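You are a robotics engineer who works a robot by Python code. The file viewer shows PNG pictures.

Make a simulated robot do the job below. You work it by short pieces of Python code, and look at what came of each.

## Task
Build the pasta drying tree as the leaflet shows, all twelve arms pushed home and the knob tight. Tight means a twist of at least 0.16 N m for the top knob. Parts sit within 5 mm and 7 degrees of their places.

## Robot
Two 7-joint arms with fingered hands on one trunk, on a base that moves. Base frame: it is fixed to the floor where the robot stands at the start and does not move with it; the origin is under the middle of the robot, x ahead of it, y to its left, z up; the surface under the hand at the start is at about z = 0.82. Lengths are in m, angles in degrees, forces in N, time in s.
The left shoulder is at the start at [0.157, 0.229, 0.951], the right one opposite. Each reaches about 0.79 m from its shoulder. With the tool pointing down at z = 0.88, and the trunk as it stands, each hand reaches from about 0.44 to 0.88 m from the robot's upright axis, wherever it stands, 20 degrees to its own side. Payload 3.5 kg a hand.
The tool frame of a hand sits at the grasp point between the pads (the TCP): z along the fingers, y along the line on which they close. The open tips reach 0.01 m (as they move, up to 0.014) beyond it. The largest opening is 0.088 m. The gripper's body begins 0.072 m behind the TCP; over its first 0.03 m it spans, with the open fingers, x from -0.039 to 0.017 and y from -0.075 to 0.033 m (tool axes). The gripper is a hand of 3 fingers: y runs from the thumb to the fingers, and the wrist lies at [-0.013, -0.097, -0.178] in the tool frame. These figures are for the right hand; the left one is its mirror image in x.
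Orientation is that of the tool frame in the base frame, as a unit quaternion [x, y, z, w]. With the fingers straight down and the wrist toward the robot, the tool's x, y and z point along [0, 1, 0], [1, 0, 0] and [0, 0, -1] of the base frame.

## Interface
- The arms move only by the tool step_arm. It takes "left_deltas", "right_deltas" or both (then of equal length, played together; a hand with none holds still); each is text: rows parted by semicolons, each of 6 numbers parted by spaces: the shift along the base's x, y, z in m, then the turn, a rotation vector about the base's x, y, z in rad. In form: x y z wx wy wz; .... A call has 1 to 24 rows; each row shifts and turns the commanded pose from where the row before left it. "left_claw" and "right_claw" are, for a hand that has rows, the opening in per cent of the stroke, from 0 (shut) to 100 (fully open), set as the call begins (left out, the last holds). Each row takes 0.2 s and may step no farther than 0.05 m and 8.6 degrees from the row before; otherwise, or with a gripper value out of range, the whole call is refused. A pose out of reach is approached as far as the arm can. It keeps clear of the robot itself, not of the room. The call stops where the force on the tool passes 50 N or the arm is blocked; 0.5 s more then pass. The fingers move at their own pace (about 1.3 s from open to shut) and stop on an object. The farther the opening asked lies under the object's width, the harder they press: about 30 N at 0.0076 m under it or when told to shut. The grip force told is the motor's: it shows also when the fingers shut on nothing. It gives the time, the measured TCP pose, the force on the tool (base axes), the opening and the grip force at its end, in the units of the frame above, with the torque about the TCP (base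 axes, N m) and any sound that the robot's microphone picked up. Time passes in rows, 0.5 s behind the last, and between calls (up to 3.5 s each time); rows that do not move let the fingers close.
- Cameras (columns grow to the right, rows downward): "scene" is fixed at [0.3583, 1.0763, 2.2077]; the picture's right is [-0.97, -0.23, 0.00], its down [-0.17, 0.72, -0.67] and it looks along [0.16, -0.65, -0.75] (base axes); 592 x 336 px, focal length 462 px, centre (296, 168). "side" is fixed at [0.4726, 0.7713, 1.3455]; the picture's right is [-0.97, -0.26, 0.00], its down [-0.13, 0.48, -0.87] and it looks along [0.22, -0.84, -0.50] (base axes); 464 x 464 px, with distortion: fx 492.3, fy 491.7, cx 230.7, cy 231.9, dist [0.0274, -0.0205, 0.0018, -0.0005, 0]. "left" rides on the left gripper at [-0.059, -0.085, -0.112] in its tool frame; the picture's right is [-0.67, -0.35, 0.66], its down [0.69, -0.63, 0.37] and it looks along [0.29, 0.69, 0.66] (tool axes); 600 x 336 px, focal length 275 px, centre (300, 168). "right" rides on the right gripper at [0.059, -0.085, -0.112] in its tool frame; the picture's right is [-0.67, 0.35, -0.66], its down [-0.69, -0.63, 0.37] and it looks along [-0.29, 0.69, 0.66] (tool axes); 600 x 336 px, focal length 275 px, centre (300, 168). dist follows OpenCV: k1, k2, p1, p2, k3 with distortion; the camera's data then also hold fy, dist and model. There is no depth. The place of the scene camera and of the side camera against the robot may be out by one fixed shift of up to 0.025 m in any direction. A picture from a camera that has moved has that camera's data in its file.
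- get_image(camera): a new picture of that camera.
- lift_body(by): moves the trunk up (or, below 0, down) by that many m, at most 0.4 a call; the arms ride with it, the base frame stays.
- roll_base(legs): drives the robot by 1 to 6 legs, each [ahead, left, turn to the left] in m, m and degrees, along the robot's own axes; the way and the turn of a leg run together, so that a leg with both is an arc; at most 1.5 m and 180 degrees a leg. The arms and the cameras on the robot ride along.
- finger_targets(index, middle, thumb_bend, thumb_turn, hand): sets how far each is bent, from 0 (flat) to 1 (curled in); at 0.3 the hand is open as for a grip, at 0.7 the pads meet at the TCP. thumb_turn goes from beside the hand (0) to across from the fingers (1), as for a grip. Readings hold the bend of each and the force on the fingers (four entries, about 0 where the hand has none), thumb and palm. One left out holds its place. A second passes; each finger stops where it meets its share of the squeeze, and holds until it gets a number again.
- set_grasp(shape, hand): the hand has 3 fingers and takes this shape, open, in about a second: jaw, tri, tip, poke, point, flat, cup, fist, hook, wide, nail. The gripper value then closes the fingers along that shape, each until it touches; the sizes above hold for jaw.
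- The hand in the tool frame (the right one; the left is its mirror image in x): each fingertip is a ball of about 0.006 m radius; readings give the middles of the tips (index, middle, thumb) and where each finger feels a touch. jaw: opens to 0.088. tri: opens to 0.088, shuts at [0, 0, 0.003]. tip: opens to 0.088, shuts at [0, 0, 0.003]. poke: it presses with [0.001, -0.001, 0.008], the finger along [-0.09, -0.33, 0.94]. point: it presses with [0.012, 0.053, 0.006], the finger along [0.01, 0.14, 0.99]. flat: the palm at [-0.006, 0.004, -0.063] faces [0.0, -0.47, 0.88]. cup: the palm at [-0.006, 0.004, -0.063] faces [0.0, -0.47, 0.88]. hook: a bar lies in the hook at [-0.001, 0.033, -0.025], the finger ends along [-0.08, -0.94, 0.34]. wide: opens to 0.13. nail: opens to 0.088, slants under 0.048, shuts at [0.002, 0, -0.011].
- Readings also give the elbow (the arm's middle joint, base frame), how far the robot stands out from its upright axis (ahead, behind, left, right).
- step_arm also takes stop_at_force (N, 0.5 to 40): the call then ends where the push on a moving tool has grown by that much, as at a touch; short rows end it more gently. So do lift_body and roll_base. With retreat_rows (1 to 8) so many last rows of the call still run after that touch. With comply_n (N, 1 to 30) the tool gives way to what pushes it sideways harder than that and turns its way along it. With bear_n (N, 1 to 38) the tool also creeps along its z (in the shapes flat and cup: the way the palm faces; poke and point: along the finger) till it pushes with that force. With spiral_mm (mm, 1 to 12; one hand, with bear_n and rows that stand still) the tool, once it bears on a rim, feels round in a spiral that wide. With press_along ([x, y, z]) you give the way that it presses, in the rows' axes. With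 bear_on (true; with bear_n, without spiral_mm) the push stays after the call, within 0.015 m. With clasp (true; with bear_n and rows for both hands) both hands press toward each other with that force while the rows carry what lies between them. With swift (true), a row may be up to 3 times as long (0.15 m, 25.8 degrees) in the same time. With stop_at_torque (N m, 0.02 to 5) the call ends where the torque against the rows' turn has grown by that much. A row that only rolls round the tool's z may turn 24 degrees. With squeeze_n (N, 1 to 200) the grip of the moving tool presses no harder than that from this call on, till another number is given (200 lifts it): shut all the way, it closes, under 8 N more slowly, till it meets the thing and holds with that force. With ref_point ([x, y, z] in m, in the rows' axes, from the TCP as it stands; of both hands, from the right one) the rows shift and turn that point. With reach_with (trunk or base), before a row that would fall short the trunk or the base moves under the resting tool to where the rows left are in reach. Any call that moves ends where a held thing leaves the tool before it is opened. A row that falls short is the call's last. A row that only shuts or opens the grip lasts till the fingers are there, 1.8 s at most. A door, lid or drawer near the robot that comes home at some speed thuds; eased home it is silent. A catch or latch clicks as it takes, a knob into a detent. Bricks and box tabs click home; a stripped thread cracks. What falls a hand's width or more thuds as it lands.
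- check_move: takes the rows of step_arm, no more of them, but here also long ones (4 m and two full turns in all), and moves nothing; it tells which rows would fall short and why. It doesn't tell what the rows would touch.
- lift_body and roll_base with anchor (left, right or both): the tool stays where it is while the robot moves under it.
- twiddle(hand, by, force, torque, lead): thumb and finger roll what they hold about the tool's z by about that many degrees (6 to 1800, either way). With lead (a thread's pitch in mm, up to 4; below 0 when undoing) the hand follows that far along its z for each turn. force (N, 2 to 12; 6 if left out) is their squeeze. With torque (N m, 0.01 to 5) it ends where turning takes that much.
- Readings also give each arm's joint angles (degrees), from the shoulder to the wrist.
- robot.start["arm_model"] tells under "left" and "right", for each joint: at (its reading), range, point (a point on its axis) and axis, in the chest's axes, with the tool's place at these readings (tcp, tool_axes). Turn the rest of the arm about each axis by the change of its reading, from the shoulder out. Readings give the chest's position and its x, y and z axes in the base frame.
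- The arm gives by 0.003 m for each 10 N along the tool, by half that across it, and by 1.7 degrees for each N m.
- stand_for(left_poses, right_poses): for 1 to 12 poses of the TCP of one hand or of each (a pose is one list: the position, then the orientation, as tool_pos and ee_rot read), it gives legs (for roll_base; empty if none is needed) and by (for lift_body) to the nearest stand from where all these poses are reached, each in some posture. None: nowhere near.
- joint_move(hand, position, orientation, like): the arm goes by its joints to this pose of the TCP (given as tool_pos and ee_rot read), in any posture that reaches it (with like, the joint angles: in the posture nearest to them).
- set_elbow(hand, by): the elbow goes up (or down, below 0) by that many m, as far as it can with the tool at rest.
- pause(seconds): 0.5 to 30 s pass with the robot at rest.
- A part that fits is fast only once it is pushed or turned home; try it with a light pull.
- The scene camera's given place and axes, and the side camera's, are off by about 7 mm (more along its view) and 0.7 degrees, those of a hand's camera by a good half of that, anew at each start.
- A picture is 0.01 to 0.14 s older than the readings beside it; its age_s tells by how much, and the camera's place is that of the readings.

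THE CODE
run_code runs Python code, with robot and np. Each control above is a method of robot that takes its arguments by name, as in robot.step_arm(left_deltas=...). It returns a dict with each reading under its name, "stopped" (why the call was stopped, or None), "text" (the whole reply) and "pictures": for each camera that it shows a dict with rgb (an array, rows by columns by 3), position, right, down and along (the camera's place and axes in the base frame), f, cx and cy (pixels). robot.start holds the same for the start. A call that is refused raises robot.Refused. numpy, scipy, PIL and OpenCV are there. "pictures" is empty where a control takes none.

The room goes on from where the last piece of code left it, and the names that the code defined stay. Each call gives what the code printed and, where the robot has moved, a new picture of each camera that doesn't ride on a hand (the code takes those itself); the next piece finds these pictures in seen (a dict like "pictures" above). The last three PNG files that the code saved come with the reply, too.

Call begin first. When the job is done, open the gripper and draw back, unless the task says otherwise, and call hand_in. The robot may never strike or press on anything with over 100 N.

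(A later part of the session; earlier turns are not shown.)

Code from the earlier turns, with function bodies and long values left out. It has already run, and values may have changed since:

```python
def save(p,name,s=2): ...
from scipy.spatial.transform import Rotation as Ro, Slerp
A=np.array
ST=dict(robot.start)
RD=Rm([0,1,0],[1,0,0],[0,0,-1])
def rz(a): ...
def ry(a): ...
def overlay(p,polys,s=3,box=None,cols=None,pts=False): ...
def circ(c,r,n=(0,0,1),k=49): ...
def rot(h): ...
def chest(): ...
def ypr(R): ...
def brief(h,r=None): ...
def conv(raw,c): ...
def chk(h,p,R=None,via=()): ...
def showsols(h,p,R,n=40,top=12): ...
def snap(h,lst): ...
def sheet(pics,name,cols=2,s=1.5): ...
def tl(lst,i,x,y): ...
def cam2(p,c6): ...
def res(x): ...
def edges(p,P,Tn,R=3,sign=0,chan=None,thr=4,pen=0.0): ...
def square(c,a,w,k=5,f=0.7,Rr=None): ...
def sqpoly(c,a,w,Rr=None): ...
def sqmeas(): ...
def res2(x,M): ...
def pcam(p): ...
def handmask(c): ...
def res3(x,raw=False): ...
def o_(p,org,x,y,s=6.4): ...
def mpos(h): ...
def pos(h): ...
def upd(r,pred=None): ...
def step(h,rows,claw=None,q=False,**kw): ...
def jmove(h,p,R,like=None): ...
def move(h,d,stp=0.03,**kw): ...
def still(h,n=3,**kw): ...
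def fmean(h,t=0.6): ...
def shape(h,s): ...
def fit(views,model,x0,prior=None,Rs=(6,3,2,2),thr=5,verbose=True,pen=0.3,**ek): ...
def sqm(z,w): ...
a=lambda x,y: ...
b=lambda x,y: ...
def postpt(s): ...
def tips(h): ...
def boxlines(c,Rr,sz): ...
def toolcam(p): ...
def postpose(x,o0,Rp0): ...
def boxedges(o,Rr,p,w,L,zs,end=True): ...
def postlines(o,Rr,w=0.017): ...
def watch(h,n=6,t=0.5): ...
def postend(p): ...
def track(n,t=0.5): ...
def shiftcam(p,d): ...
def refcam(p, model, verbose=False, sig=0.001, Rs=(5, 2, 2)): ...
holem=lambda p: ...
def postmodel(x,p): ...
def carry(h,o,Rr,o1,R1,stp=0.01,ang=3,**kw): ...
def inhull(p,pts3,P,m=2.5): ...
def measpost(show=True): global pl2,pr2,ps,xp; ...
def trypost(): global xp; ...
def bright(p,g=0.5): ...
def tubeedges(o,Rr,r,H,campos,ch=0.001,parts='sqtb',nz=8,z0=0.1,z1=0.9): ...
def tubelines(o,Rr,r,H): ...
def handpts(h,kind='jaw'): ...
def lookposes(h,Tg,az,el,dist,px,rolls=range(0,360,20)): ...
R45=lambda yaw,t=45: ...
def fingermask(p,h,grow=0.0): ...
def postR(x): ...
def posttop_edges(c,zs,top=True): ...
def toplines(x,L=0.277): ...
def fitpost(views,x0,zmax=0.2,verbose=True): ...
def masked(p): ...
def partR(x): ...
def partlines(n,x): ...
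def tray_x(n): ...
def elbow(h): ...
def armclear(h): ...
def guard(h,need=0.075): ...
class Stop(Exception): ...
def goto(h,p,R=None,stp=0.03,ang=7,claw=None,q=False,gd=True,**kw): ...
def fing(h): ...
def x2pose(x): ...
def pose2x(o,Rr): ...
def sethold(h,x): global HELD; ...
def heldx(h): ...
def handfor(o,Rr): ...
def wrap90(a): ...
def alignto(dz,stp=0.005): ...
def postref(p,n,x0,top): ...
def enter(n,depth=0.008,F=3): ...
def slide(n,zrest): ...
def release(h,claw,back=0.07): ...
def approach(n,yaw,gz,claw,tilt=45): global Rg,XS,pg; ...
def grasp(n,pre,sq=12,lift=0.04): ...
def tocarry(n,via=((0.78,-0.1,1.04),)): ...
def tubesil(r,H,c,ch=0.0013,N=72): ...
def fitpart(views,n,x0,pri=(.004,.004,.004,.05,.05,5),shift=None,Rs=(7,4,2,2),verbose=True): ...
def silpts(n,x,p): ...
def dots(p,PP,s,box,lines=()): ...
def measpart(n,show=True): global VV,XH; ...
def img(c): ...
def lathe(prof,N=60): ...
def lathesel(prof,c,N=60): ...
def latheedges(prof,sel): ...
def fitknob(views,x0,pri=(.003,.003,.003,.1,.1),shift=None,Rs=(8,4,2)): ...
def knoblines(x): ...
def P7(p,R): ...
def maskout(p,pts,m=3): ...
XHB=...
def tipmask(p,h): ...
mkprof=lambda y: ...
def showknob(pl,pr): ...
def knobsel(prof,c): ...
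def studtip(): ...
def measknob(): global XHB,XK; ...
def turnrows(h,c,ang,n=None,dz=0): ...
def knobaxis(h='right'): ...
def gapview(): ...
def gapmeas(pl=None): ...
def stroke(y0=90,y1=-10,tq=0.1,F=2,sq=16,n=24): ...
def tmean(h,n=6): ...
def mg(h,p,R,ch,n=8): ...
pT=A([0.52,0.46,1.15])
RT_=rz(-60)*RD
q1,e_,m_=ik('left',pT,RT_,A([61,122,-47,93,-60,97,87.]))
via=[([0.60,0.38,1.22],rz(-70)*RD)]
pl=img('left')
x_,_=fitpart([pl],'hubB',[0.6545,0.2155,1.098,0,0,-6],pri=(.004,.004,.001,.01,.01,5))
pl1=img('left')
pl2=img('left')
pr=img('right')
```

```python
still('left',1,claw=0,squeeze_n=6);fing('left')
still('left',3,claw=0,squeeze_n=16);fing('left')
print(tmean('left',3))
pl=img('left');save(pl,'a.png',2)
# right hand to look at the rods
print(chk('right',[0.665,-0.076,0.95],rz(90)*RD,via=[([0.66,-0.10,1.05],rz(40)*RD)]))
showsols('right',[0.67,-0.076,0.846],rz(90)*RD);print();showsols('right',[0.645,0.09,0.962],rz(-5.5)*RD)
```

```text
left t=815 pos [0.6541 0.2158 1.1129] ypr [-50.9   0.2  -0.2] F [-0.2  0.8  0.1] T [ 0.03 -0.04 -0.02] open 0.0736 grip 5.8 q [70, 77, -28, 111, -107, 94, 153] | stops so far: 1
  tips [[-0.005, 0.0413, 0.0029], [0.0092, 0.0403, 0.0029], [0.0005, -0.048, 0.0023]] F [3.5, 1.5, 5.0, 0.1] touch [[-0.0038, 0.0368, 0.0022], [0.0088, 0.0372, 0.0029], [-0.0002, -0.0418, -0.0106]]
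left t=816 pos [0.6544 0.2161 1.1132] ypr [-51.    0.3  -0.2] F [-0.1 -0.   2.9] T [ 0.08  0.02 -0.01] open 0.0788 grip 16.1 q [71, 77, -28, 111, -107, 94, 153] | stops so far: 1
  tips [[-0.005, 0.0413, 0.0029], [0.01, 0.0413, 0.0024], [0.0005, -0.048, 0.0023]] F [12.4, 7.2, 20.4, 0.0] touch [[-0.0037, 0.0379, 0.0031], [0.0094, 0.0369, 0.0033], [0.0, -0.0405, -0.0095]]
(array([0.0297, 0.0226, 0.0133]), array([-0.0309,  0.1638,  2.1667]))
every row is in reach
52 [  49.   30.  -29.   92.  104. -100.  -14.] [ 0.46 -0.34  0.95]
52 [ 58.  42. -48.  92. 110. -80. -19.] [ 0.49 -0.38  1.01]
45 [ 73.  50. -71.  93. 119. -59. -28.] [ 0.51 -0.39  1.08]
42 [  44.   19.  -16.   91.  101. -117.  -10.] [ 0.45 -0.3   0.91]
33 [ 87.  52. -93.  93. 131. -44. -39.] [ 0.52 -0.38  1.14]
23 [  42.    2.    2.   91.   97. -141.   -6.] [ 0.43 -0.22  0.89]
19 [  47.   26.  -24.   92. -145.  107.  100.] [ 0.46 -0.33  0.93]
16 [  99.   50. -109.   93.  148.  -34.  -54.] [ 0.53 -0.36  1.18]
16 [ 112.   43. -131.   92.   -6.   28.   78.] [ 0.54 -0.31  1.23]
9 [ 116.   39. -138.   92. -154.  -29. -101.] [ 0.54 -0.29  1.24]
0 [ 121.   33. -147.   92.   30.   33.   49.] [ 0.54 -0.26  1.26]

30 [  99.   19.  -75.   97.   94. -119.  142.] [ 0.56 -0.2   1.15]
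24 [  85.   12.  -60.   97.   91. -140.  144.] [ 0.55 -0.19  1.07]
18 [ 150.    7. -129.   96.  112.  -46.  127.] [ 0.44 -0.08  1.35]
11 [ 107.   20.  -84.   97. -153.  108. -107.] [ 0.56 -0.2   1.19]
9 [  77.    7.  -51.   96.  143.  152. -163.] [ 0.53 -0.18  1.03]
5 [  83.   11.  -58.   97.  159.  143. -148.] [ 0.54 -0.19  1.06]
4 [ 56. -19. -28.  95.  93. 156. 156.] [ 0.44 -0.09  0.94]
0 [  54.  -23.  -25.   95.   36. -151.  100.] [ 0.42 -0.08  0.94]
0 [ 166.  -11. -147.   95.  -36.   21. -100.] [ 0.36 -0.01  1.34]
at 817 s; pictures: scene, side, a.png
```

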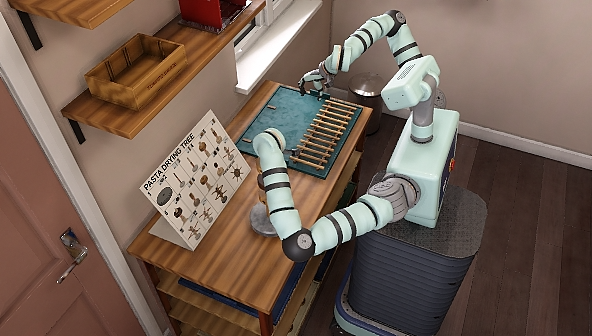

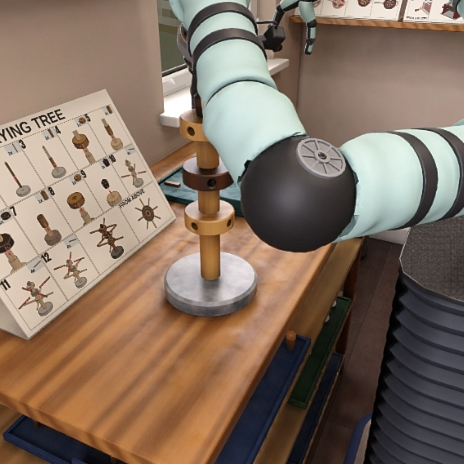

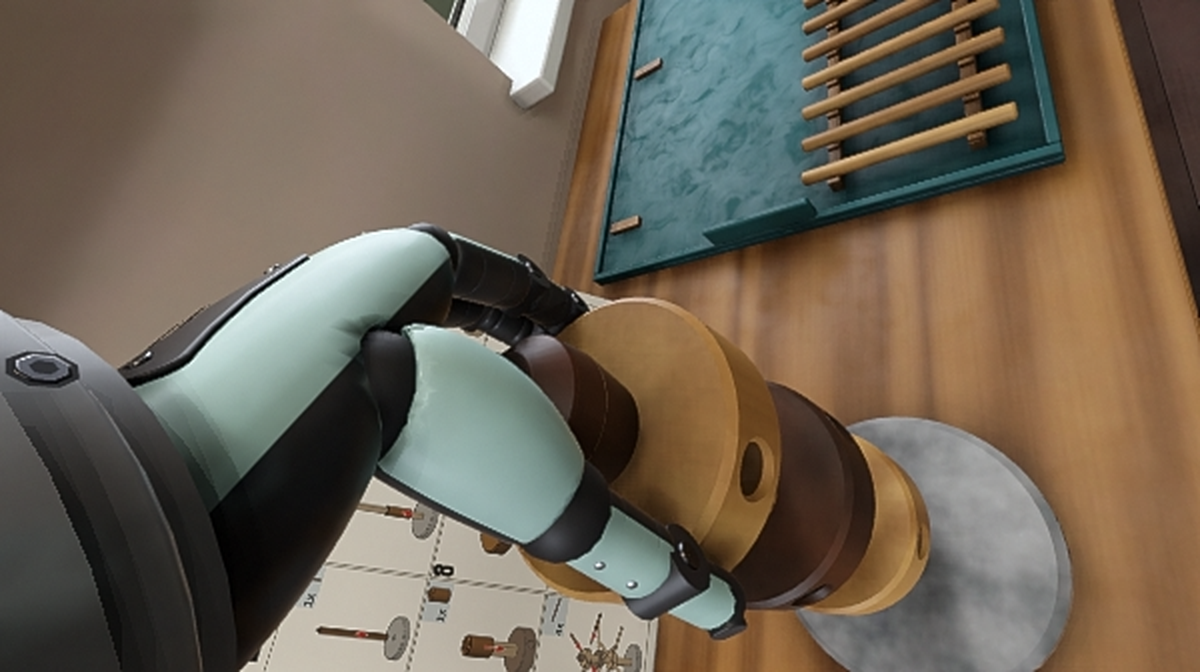

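```python
R90=rz(90)*RD
goto('right',[0.66,-0.10,1.05],rz(40)*RD,claw=28,q=True)
RV=[]
for p_ in([0.67,-0.09,0.94],[0.67,-0.17,0.92],[0.65,-0.26,0.92],[0.67,-0.35,0.92],[0.66,-0.44,0.92]):
    print(chk('right',p_,R90))
    goto('right',p_,R90,stop_at_force=None) if False else goto('right',p_,R90)
    still('right',1,q=True);RV.append(img('right'))
fing('right')
sheet(RV,'a.png',2,1.5)
```

```text
every row is in reach
right t=822 pos [ 0.6707 -0.0894  0.94  ] ypr [90.3 -0.3  0.3] F [0.  0.5 0.4] T [0.02 0.   0.01] open 0.0241 grip 0.0 q [80, 57, -68, 98, 128, -66, -21] | stops so far: 1
   elbow [ 0.505 -0.415  1.134] clear 0.203
every row is in reach
right t=824 pos [ 0.6699 -0.171   0.9201] ypr [90.  -0.1  0. ] F [-0.1  0.1  0.6] T [ 0.   -0.01  0.05] open 0.0241 grip 0.1 q [73, 67, -65, 99, 133, -69, -33] | stops so far: 1
   elbow [ 0.465 -0.459  1.129] clear 0.190
every row is in reach
right t=826 pos [ 0.6501 -0.2598  0.9194] ypr [90.  0.  0.] F [ 1.   0.9 -0.5] T [0.03 0.01 0.03] open 0.0241 grip 0.0 q [65, 78, -60, 99, 142, -73, -44] | stops so far: 1
   elbow [ 0.413 -0.498  1.138] clear 0.193
every row is in reach
right t=828 pos [ 0.6706 -0.3498  0.9197] ypr [90.  0.  0.] F [ 0.3  0.1 -0.1] T [-0.   -0.04  0.02] open 0.0241 grip 0.1 q [63, 80, -60, 83, 153, -85, -56] | stops so far: 1
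   elbow [ 0.403 -0.503  1.145] clear 0.195
every row is in reach
right t=829 pos [ 0.6596 -0.44    0.9204] ypr [90.  -0.1  0. ] F [-0.3 -0.6 -0.5] T [0.01 0.03 0.02] open 0.0241 grip 0.1 q [59, 83, -58, 70, 162, -98, -65] | stops so far: 1
   elbow [ 0.385 -0.515  1.148] clear 0.196
  tips [[0.0047, 0.0176, 0.0029], [-0.0093, 0.0179, 0.0044], [-0.0003, -0.019, 0.0032]] F [0.0, 0.0, 0.0, 0.0] touch [[0.0039, 0.0162, 0.0029], [-0.0071, 0.016, 0.0023], [0.0013, -0.0179, 0.0022]]
at 830 s; pictures: scene, side, a.png
```

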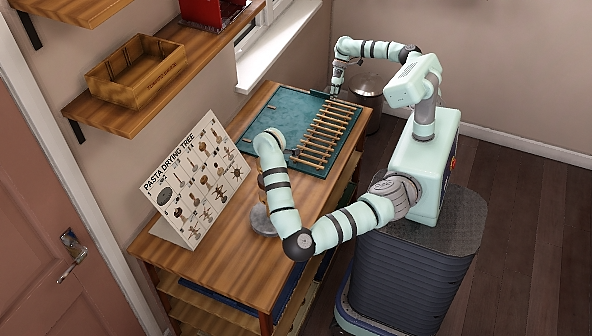

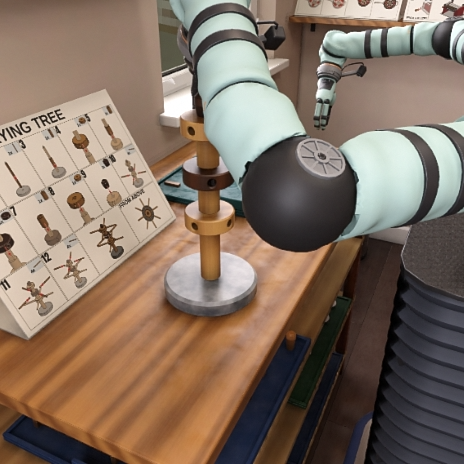

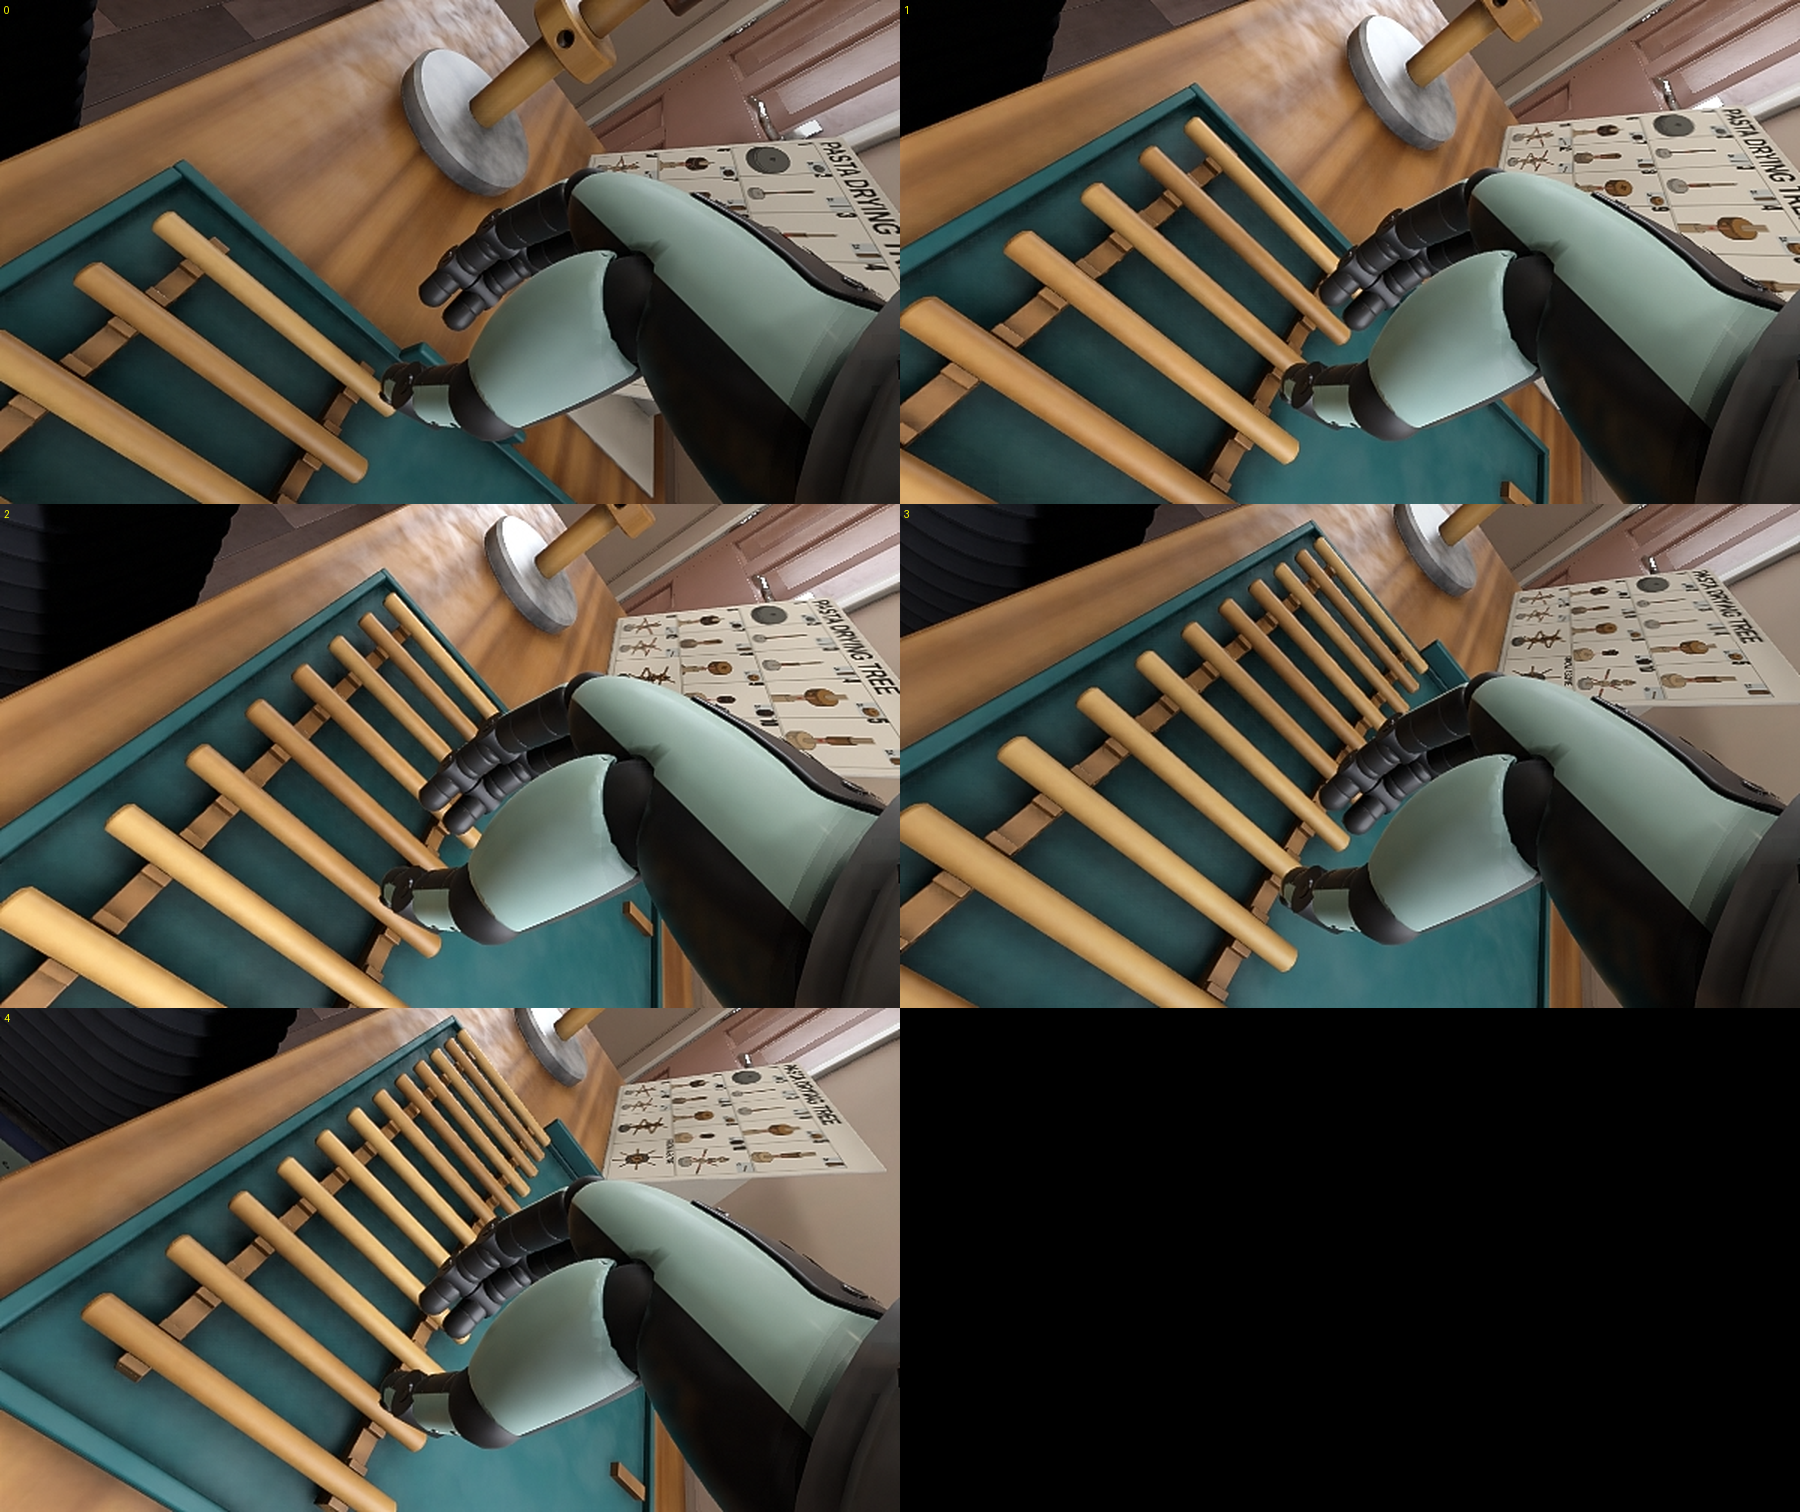

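```python
from scipy.spatial import ConvexHull
RL,RR_,RC=0.150,0.006,0.0012
def rodR(x): return rz(np.degrees(x[3]))*ry(-np.degrees(x[4]))   # local x along rod; x[3] azimuth, x[4] elevation (rad)
def rodsil(cl,s0=0.0,s1=RL,L=RL):
    # local: rod from x=0 to L ; cl camera in local coords
    rho=np.hypot(cl[1],cl[2]);a0=np.arctan2(cl[2],cl[1]);da=np.arccos(RR_/rho)
    P=[];T=[]
    for sg in(1,-1):
        a=a0+sg*da
        for s_ in np.arange(max(s0,0.004),min(s1,L-0.004),0.003): P.append([s_,RR_*np.cos(a),RR_*np.sin(a)]);T.append([1,0,0])
    for e,sg in((0,-1),(L,1)):
        if (e==0 and s0>0) or (e==L and s1<L): continue
        facing=(cl[0]-e)*sg>0
        for b in np.linspace(-0.9,0.9,9):
            a=a0+b+(np.pi if facing else 0)
            # choose rim (face rim or shoulder rim) which forms the outline
            sl=abs(cl[0]-e)/rho
            r_,xx=(RR_-RC,e) if sl<1 else (RR_,e-sg*RC)
            P.append([xx,r_*np.cos(a),r_*np.sin(a)]);T.append([0,-np.sin(a),np.cos(a)])
    return A(P,float),A(T,float)
def fitrod(views,x0,pri=(.004,.004,.004,.05,.05),s0=0,s1=RL,Rs=(6,3,2,2),verbose=False,**kw):
    x=A(x0,float)
    for RR in(Rs[:2],Rs[1:]):
        loc={id(p):rodsil(rodR(x).inv().apply(p['position']-x[:3]),s0,s1) for p in views}
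        def m(x,p):
            P,T=loc[id(p)];R_=rodR(x);return x[:3]+R_.apply(P),R_.apply(T)
        x=fit(views,m,x,prior=pri,Rs=RR,verbose=verbose,**kw)
    return x
def rodlines(x,p):
    R_=rodR(x);cl=R_.inv().apply(p['position']-x[:3]);rho=np.hypot(cl[1],cl[2]);a0=np.arctan2(cl[2],cl[1]);da=np.arccos(RR_/rho)
    out=[x[:3]+R_.apply([[s_,RR_*np.cos(a),RR_*np.sin(a)] for s_ in(RC,RL-RC)]) for a in(a0+da,a0-da)]
    d=R_.apply([1,0,0])
    return out+[circ(x[:3],RR_-RC,d),circ(x[:3]+RL*d,RR_-RC,d)]
RODS=[]
for i in range(12):
    v_=-0.074-0.036*i
    vs=[p for p in RV if -0.03<v_-p['position'][1]<0.26]
    x_=fitrod(vs,[0.575,v_,0.843,0.008,0],pri=(.004,.004,.002,.02,.005))
    RODS.append(x_);print(i,len(vs),x_[:3],np.degrees(x_[3:]).round(2))
sheet([overlay(p,sum([rodlines(x_,p) for x_ in RODS if x_[1]>p['position'][1]-0.02],[]),3,box=(0,0,340,336),cols=['red']) for p in(RV[0],RV[2],RV[4])],'a.png',3,0.65)
```

```text
0 2 [ 0.5698 -0.0746  0.8448] [ 0.49 -0.41]
1 3 [ 0.5703 -0.1106  0.8445] [ 0.51 -0.41]
2 3 [ 0.5704 -0.1465  0.844 ] [0.3  0.13]
3 4 [ 0.5709 -0.1823  0.8437] [ 0.48 -0.34]
4 3 [ 0.5706 -0.2183  0.8434] [ 0.35 -0.04]
5 3 [ 0.5709 -0.2542  0.8428] [0.2  0.32]
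6 3 [ 0.5709 -0.2907  0.8436] [0.18 0.35]
7 3 [ 0.5712 -0.3267  0.8436] [0.23 0.26]
8 3 [ 0.5716 -0.3633  0.8449] [ 0.72 -0.92]
9 2 [ 0.5717 -0.3989  0.8443] [ 0.45 -0.32]
10 2 [ 0.5721 -0.4349  0.8437] [ 0.48 -0.16]
11 1 [ 0.5719 -0.4703  0.842 ] [ 0.34 -0.23]
at 830 s; pictures: a.png
```

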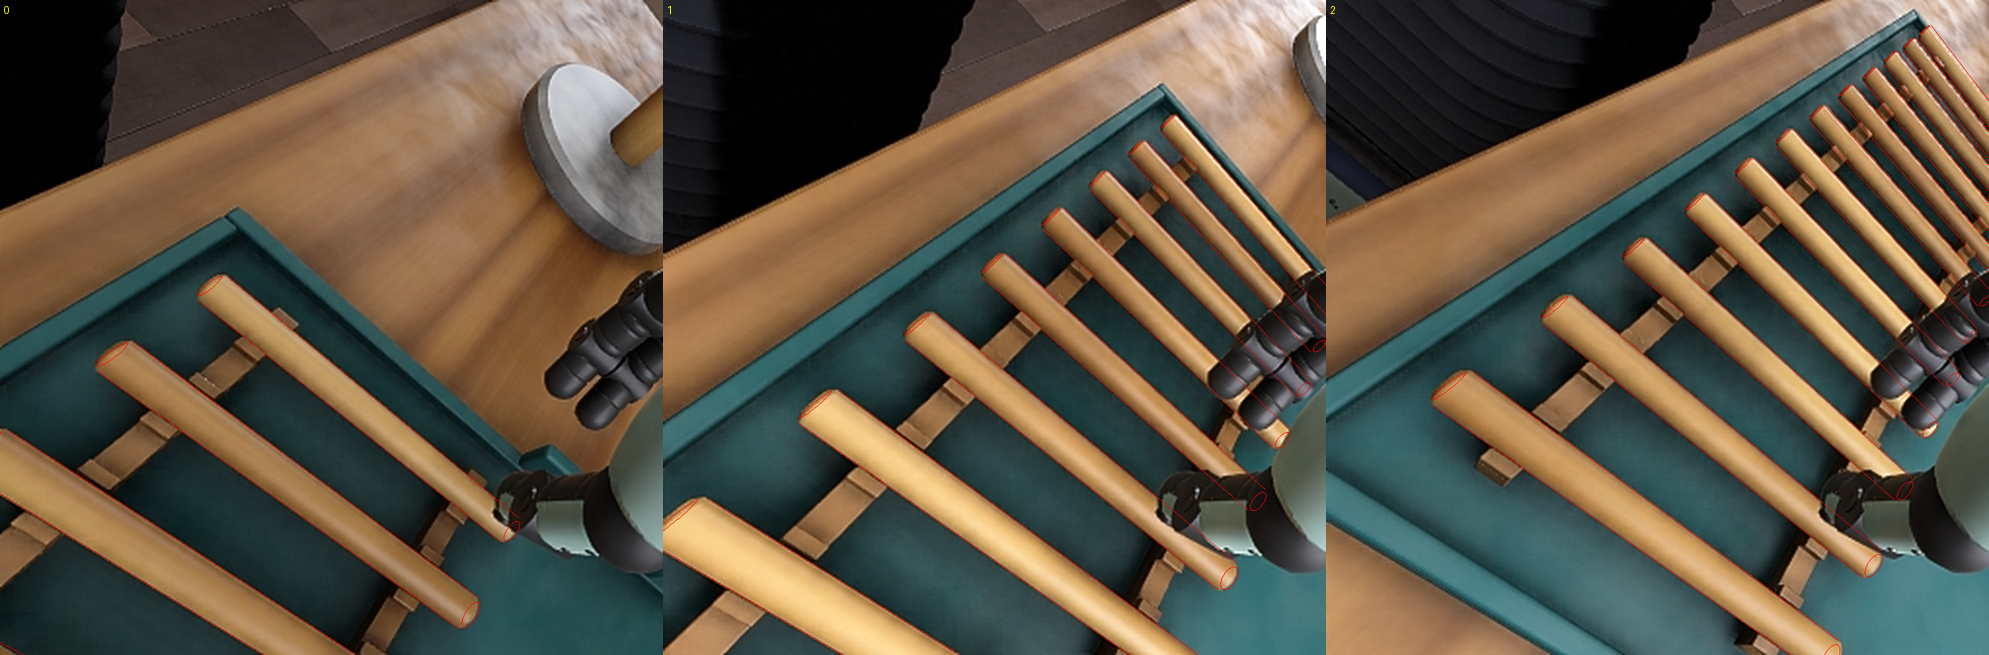

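```python
def rodpos(i): return A([0.570+0.0002*i,-0.0746-0.03603*i,0.8437])
RAZ=0.35;GD=0.097
def pickpose(i,dz=0):
    R_=rz(90+RAZ)*RD;return rodpos(i)+rz(RAZ).apply([GD,0,0])-R_.apply([0,-0.0005,0.0035])+[0,0,dz],R_
p_,R_=pickpose(0,0.04)
goto('right',p_+[0,0,0.035],R_,claw=28,q=True);goto('right',p_,R_,stp=0.02,stop_at_force=4)
pr=img('right');x_=fitrod([pr],np.r_[rodpos(0),np.radians(RAZ),0],pri=(.003,.003,.0003,.01,.002));print(x_[:3]-rodpos(0),np.degrees(x_[3:]))
p_,R_=pickpose(0)
goto('right',p_,R_,stp=0.006,stop_at_force=3);fing('right')
pr2=img('right');x_=fitrod([pr2],np.r_[rodpos(0),np.radians(RAZ),0],pri=(.003,.003,.0003,.01,.002),s1=0.08);print(x_[:3]-rodpos(0),np.degrees(x_[3:]))
sheet([pr,pr2],'a.png',2,1.6)
```

```text
right t=836 pos [ 0.6676 -0.0736  0.8872] ypr [90.1 -0.  -0.1] F [-0.3  0.3 -0.3] T [-0.01  0.03 -0.02] open 0.0241 grip 0.1 q [75, 52, -69, 96, 120, -62, -22] | stops so far: 1
   elbow [ 0.507 -0.4    1.102] clear 0.159
[-0.0013  0.0006 -0.0002] [ 0.4193 -0.0031]
right t=838 pos [ 0.6664 -0.0738  0.847 ] ypr [90.6  0.2 -0. ] F [-0.6 -0.4 -0.2] T [-0.03 -0.02  0.02] open 0.0241 grip 0.1 q [71, 50, -70, 94, 117, -59, -26] | stops so far: 1
   elbow [ 0.506 -0.397  1.08 ] clear 0.125
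  tips [[0.0047, 0.0176, 0.0029], [-0.0093, 0.0179, 0.0044], [-0.0003, -0.019, 0.0032]] F [0.1, 0.1, 0.0, 0.0] touch [[0.0039, 0.0162, 0.0029], [-0.0071, 0.016, 0.0023], [0.0013, -0.0179, 0.0022]]
[-0.0007  0.0016 -0.0012] [ 0.2336 -0.0355]
at 838 s; pictures: scene, side, a.png
```

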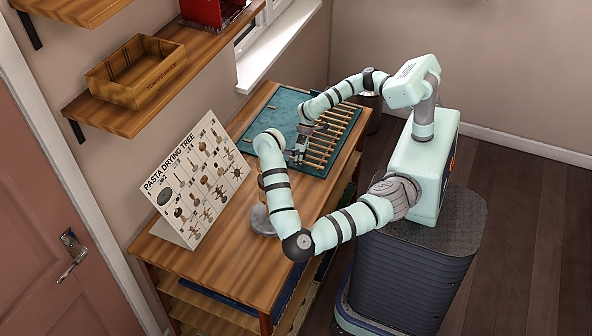

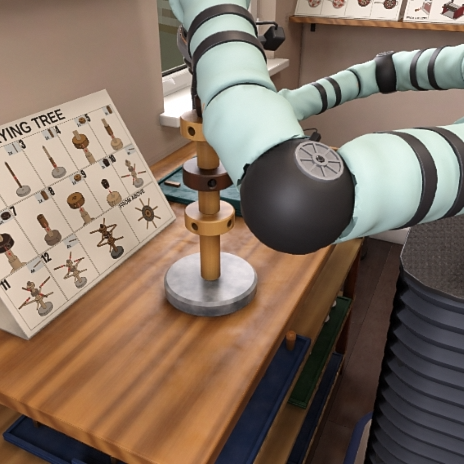

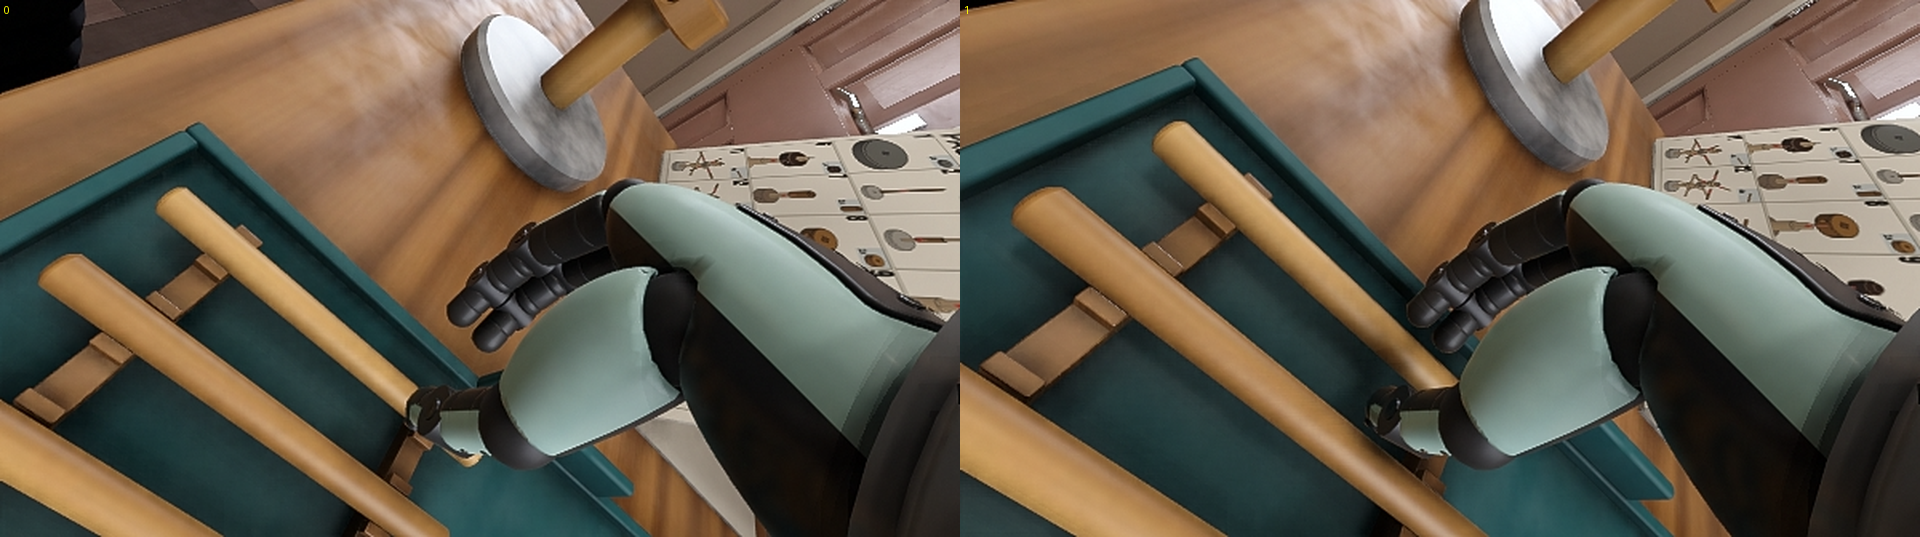

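```python
still('right',1,claw=0,squeeze_n=6);fing('right')
still('right',2,claw=0,squeeze_n=14);fing('right')
step('right',[[0,0,0.004,0,0,0]]*3+[[0,0,0.01,0,0,0]]*3,stop_at_force=6);fing('right')
def inhand(p=None,x0=None,verbose=True):
    p=p or img('right');q=toolcam(p);tp=A(ST['right_fingertips'])
    yc=0.5*(tp[:2,1].mean()+tp[2,1])
    # rod from its tip (x=0 local) back toward the hand: azimuth 180 deg in tool axes
    x0=A([GD,yc,0.003,np.pi,0]) if x0 is None else x0
    def solve(x,RR):
        P,T=rodsil(rodR(x).inv().apply(q['position']-x[:3]),0,x[0]-0.018)
        def un(y):  # y: tip x, grip y, grip z, az, el
            R_=rodR(y);d=R_.apply([1,0,0]);return np.r_[A([0,y[1],y[2]])+d*(y[0]/d[0]),y[3:]]
        d=rodR(x).apply([1,0,0]);g=x[:3]-d*x[0]/d[0]
        y=fit([q],lambda y,p:(un(y)[:3]+rodR(y).apply(P),rodR(y).apply(T)),np.r_[x[0],yc,g[2],x[3:]],prior=(.01,.0003,.004,.02,.06),Rs=RR,verbose=False)
        return un(y),y
    x,y=solve(x0,(9,4));x,y=solve(x,(3,2,2))
    if verbose: print('in hand: tip',(x[:3]*1000).round(1),'grip yz',(y[1:3]*1000).round(1),'az,el',np.degrees(x[3]-np.pi).round(2),np.degrees(x[4]).round(2))
    return x,q
xh,qh=inhand()
overlay(qh,rodlines(xh,qh),4,box=(60,20,340,280),cols=['red']).save('a.png')
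```

```text
right t=840 pos [ 0.6661 -0.074   0.847 ] ypr [90.6  0.2 -0. ] F [0.4 0.7 0.6] T [-0.01  0.01  0.03] open 0.0060 grip 6.2 q [71, 50, -70, 94, 117, -59, -26] | stops so far: 1
  tips [[0.0051, 0.0103, 0.0025], [-0.009, 0.0103, 0.0047], [-0.0001, -0.0103, 0.0029]] F [2.9, 4.1, 6.4, 0.1] touch [[0.0048, 0.006, 0.0033], [-0.0093, 0.0058, 0.0037], [0.0, -0.0057, 0.0032]]
right t=840 pos [ 0.6659 -0.074   0.847 ] ypr [90.6  0.1 -0. ] F [ 1.1 -0.3  1.2] T [ 0.03  0.03 -0.01] open 0.0053 grip 13.5 q [71, 50, -70, 94, 117, -59, -26] | stops so far: 1
  tips [[0.0059, 0.0086, 0.0027], [-0.0087, 0.0085, 0.0043], [-0.0001, -0.0103, 0.0029]] F [8.0, 6.7, 14.3, 0.0] touch [[0.0059, 0.0064, 0.0042], [-0.0094, 0.0064, 0.0044], [-0.0005, -0.0065, 0.0033]]
right t=843 pos [ 0.6663 -0.0744  0.8901] ypr [90.6  0.1 -0. ] F [ 0.6 -0.6  0.1] T [0.01 0.02 0.03] open 0.0050 grip 14.1 q [76, 53, -70, 97, 121, -62, -23] | stops so far: 1
  tips [[0.0059, 0.0086, 0.0027], [-0.0087, 0.0085, 0.0043], [-0.0001, -0.0103, 0.0029]] F [7.4, 6.4, 14.1, 0.0] touch [[0.0059, 0.0058, 0.0035], [-0.0089, 0.0059, 0.0047], [-0.0007, -0.0049, 0.002]]
in hand: tip [97.1  3.8  8.2] grip yz [-0.3  3.7] az,el 2.45 -2.67
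at 843 s; pictures: scene, side, a.png
```

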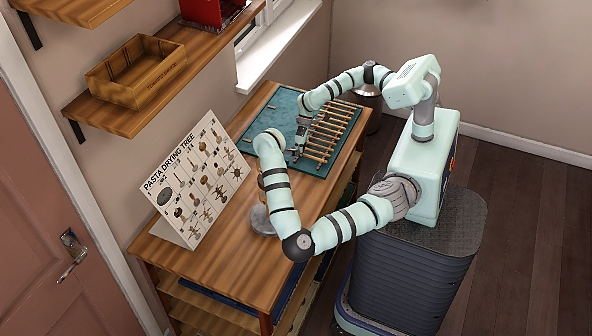

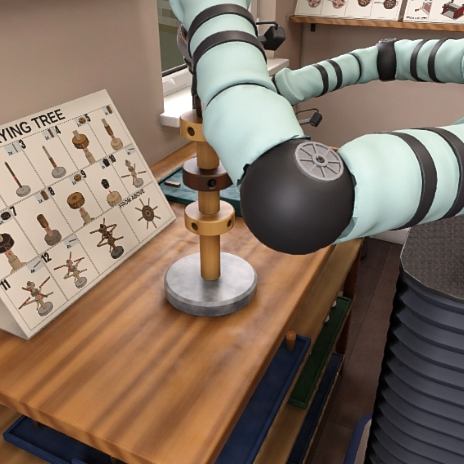

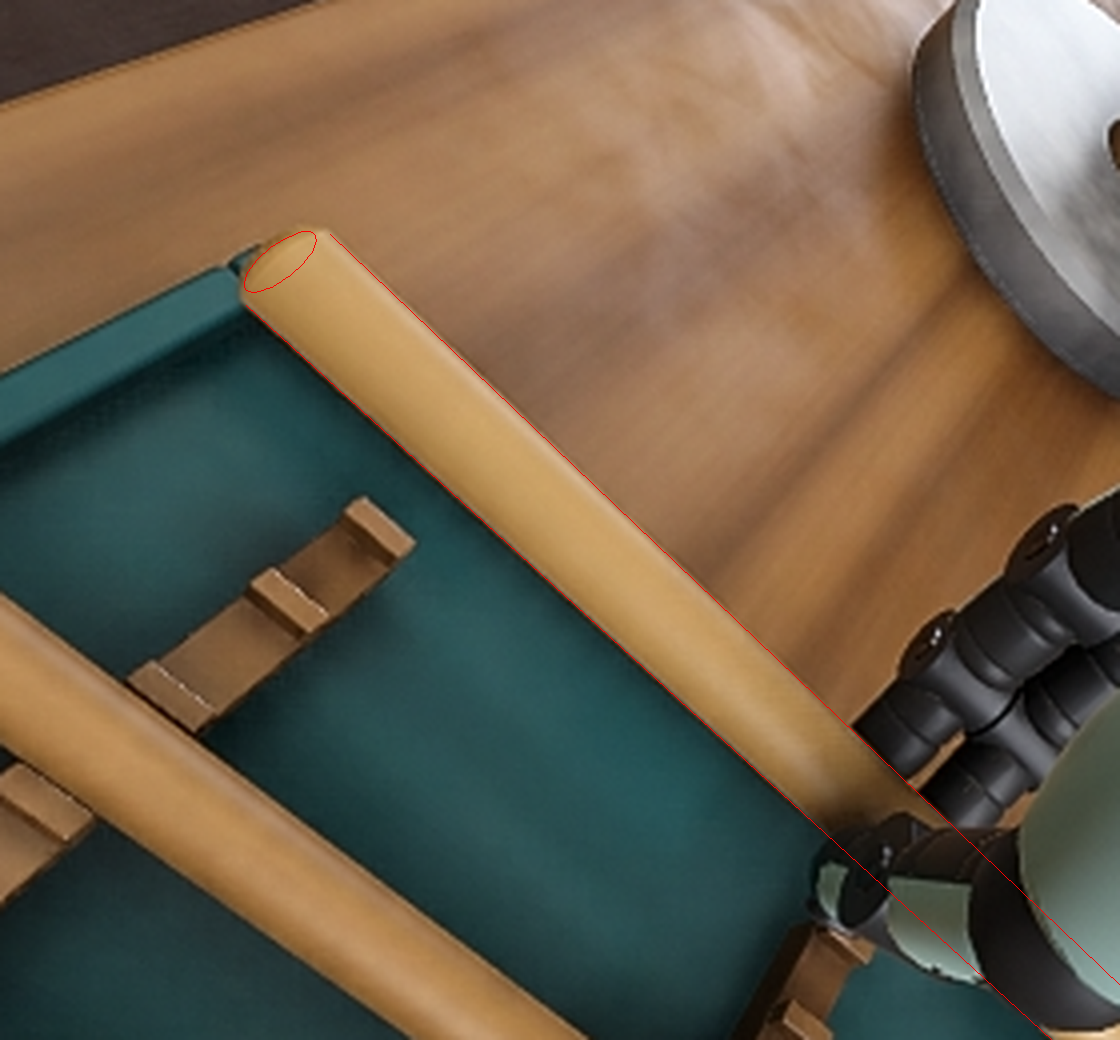

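```python
def hpose(S,az,gap,xh,el=0):
    """tool pose that puts the rod tip 'gap' in front of socket mouth S (outward azimuth az), rod on the socket's axis"""
    Rw=rz(az)*ry(-el);Rt=rodR(xh)
    # keep the tool's roll about the rod near to vertical
    d=Rw.apply([1,0,0]);R0_=rz(az+90)*RD;dt=R0_.apply(Rt.apply([1,0,0]))
    R_=Ro.align_vectors([d],[dt])[0]*R0_
    return A(S)+d*gap-R_.apply(xh[:3]),R_
xn=A([GD,0,0.004,np.pi,0])
S_=A([0.6522,0.1767,0.959]);AZ=-95.5
p_,R_=hpose(S_,AZ,0.025,xn);print(p_,ypr(R_))
via=[([0.66,-0.07,0.96],R90),([0.64,-0.02,0.963],R_)]
print(chk('right',p_,R_,via=via))
for v_ in via: goto('right',*v_,q=True)
goto('right',p_,R_,stp=0.015,stop_at_force=4);still('right',1,q=True)
pr=img('right');pl=img('left');xh,qh=inhand(pr)
sheet([pr,pl],'a.png',2,1.6)
```

```text
[0.6405 0.0553 0.963 ] [-5.5  0.   0. ]
every row is in reach
right t=851 pos [0.6404 0.0555 0.9629] ypr [-5.3  0.5  0.3] F [ 0.7  0.  -0.4] T [ 0.   -0.02 -0.04] open 0.0053 grip 14.1 q [111, 27, -89, 105, 95, -100, 142] | stops so far: 1
   elbow [ 0.554 -0.224  1.225] clear 0.250
in hand: tip [114.4  10.8  20.5] grip yz [-0.3  5.1] az,el 5.56 -7.65
at 852 s; pictures: scene, side, a.png
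```

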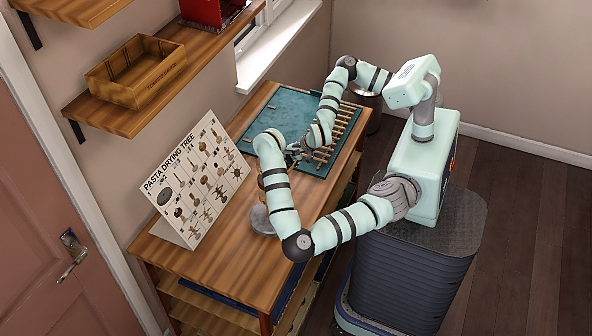

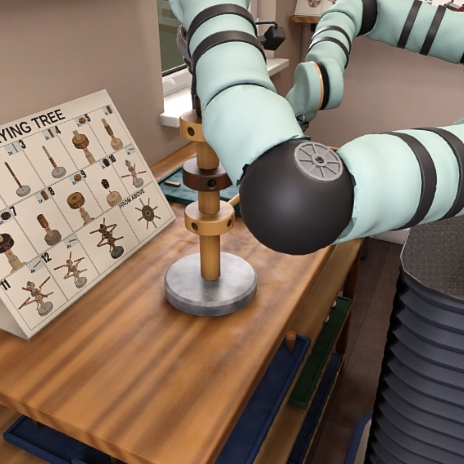

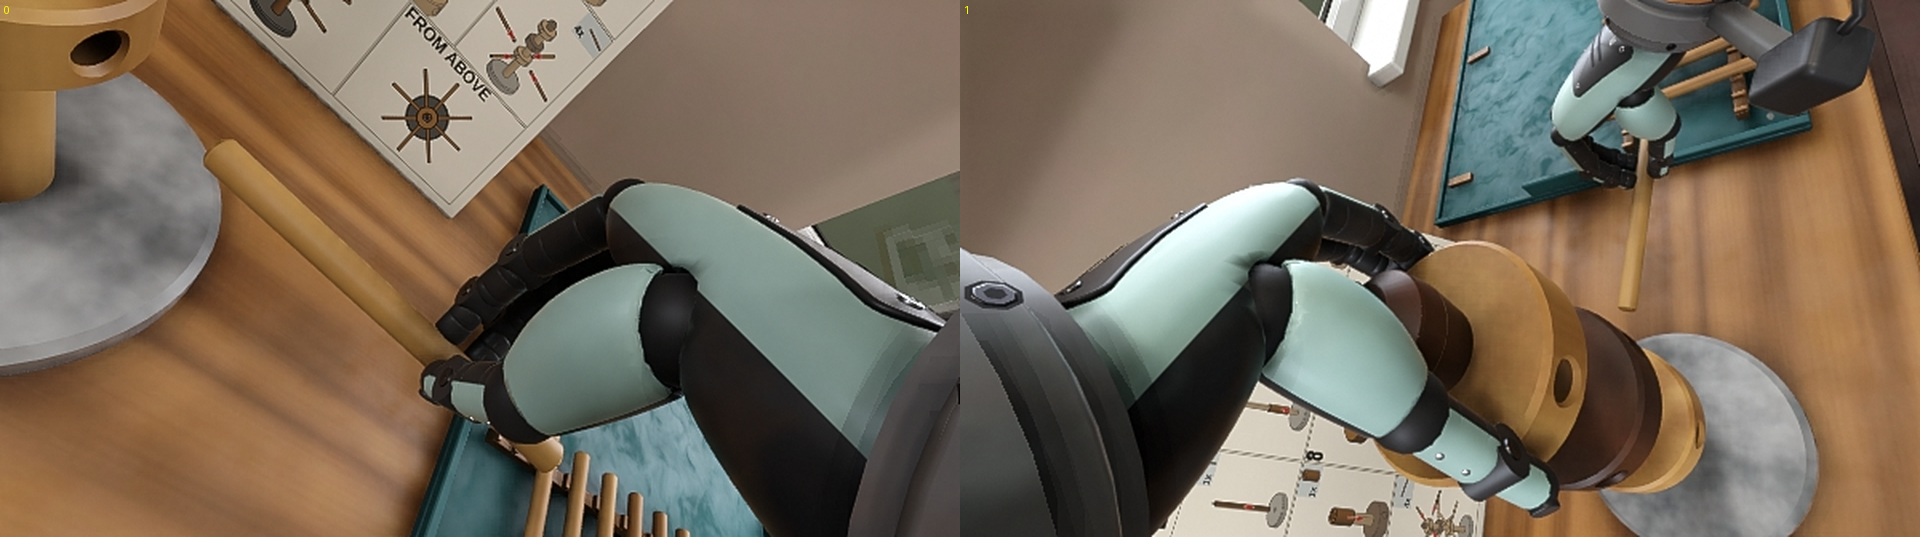

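```python
def rodworld(xh,p=None):
    P0,R0_=(p['tool']['right'] if p is not None else (pos('right'),rot('right')))
    d=R0_.apply(rodR(xh).apply([1,0,0]));return np.r_[P0+R0_.apply(xh[:3]),np.arctan2(d[1],d[0]),np.arcsin(d[2])]
def socklines(S,az):
    d=rz(az).apply([1,0,0]);return [circ(S-d*0.0008,0.008,d),circ(S-d*0.0025,0.006,d)]
xw=rodworld(xn,pr);print(xw)
L1=rodlines(xw,pr)+socklines(S_,AZ);L2=rodlines(xw,pl)+socklines(S_,AZ)
overlay(bright(pr,0.7),L1,4,box=(0,0,360,310),cols=['red']).save('a.png')
overlay(bright(pl,0.7),L2,6,box=(370,50,500,260),cols=['red']).save('b.png')
```

```text
[ 0.6492  0.1524  0.9594 -1.6635 -0.006 ]
at 852 s; pictures: a.png, b.png
```

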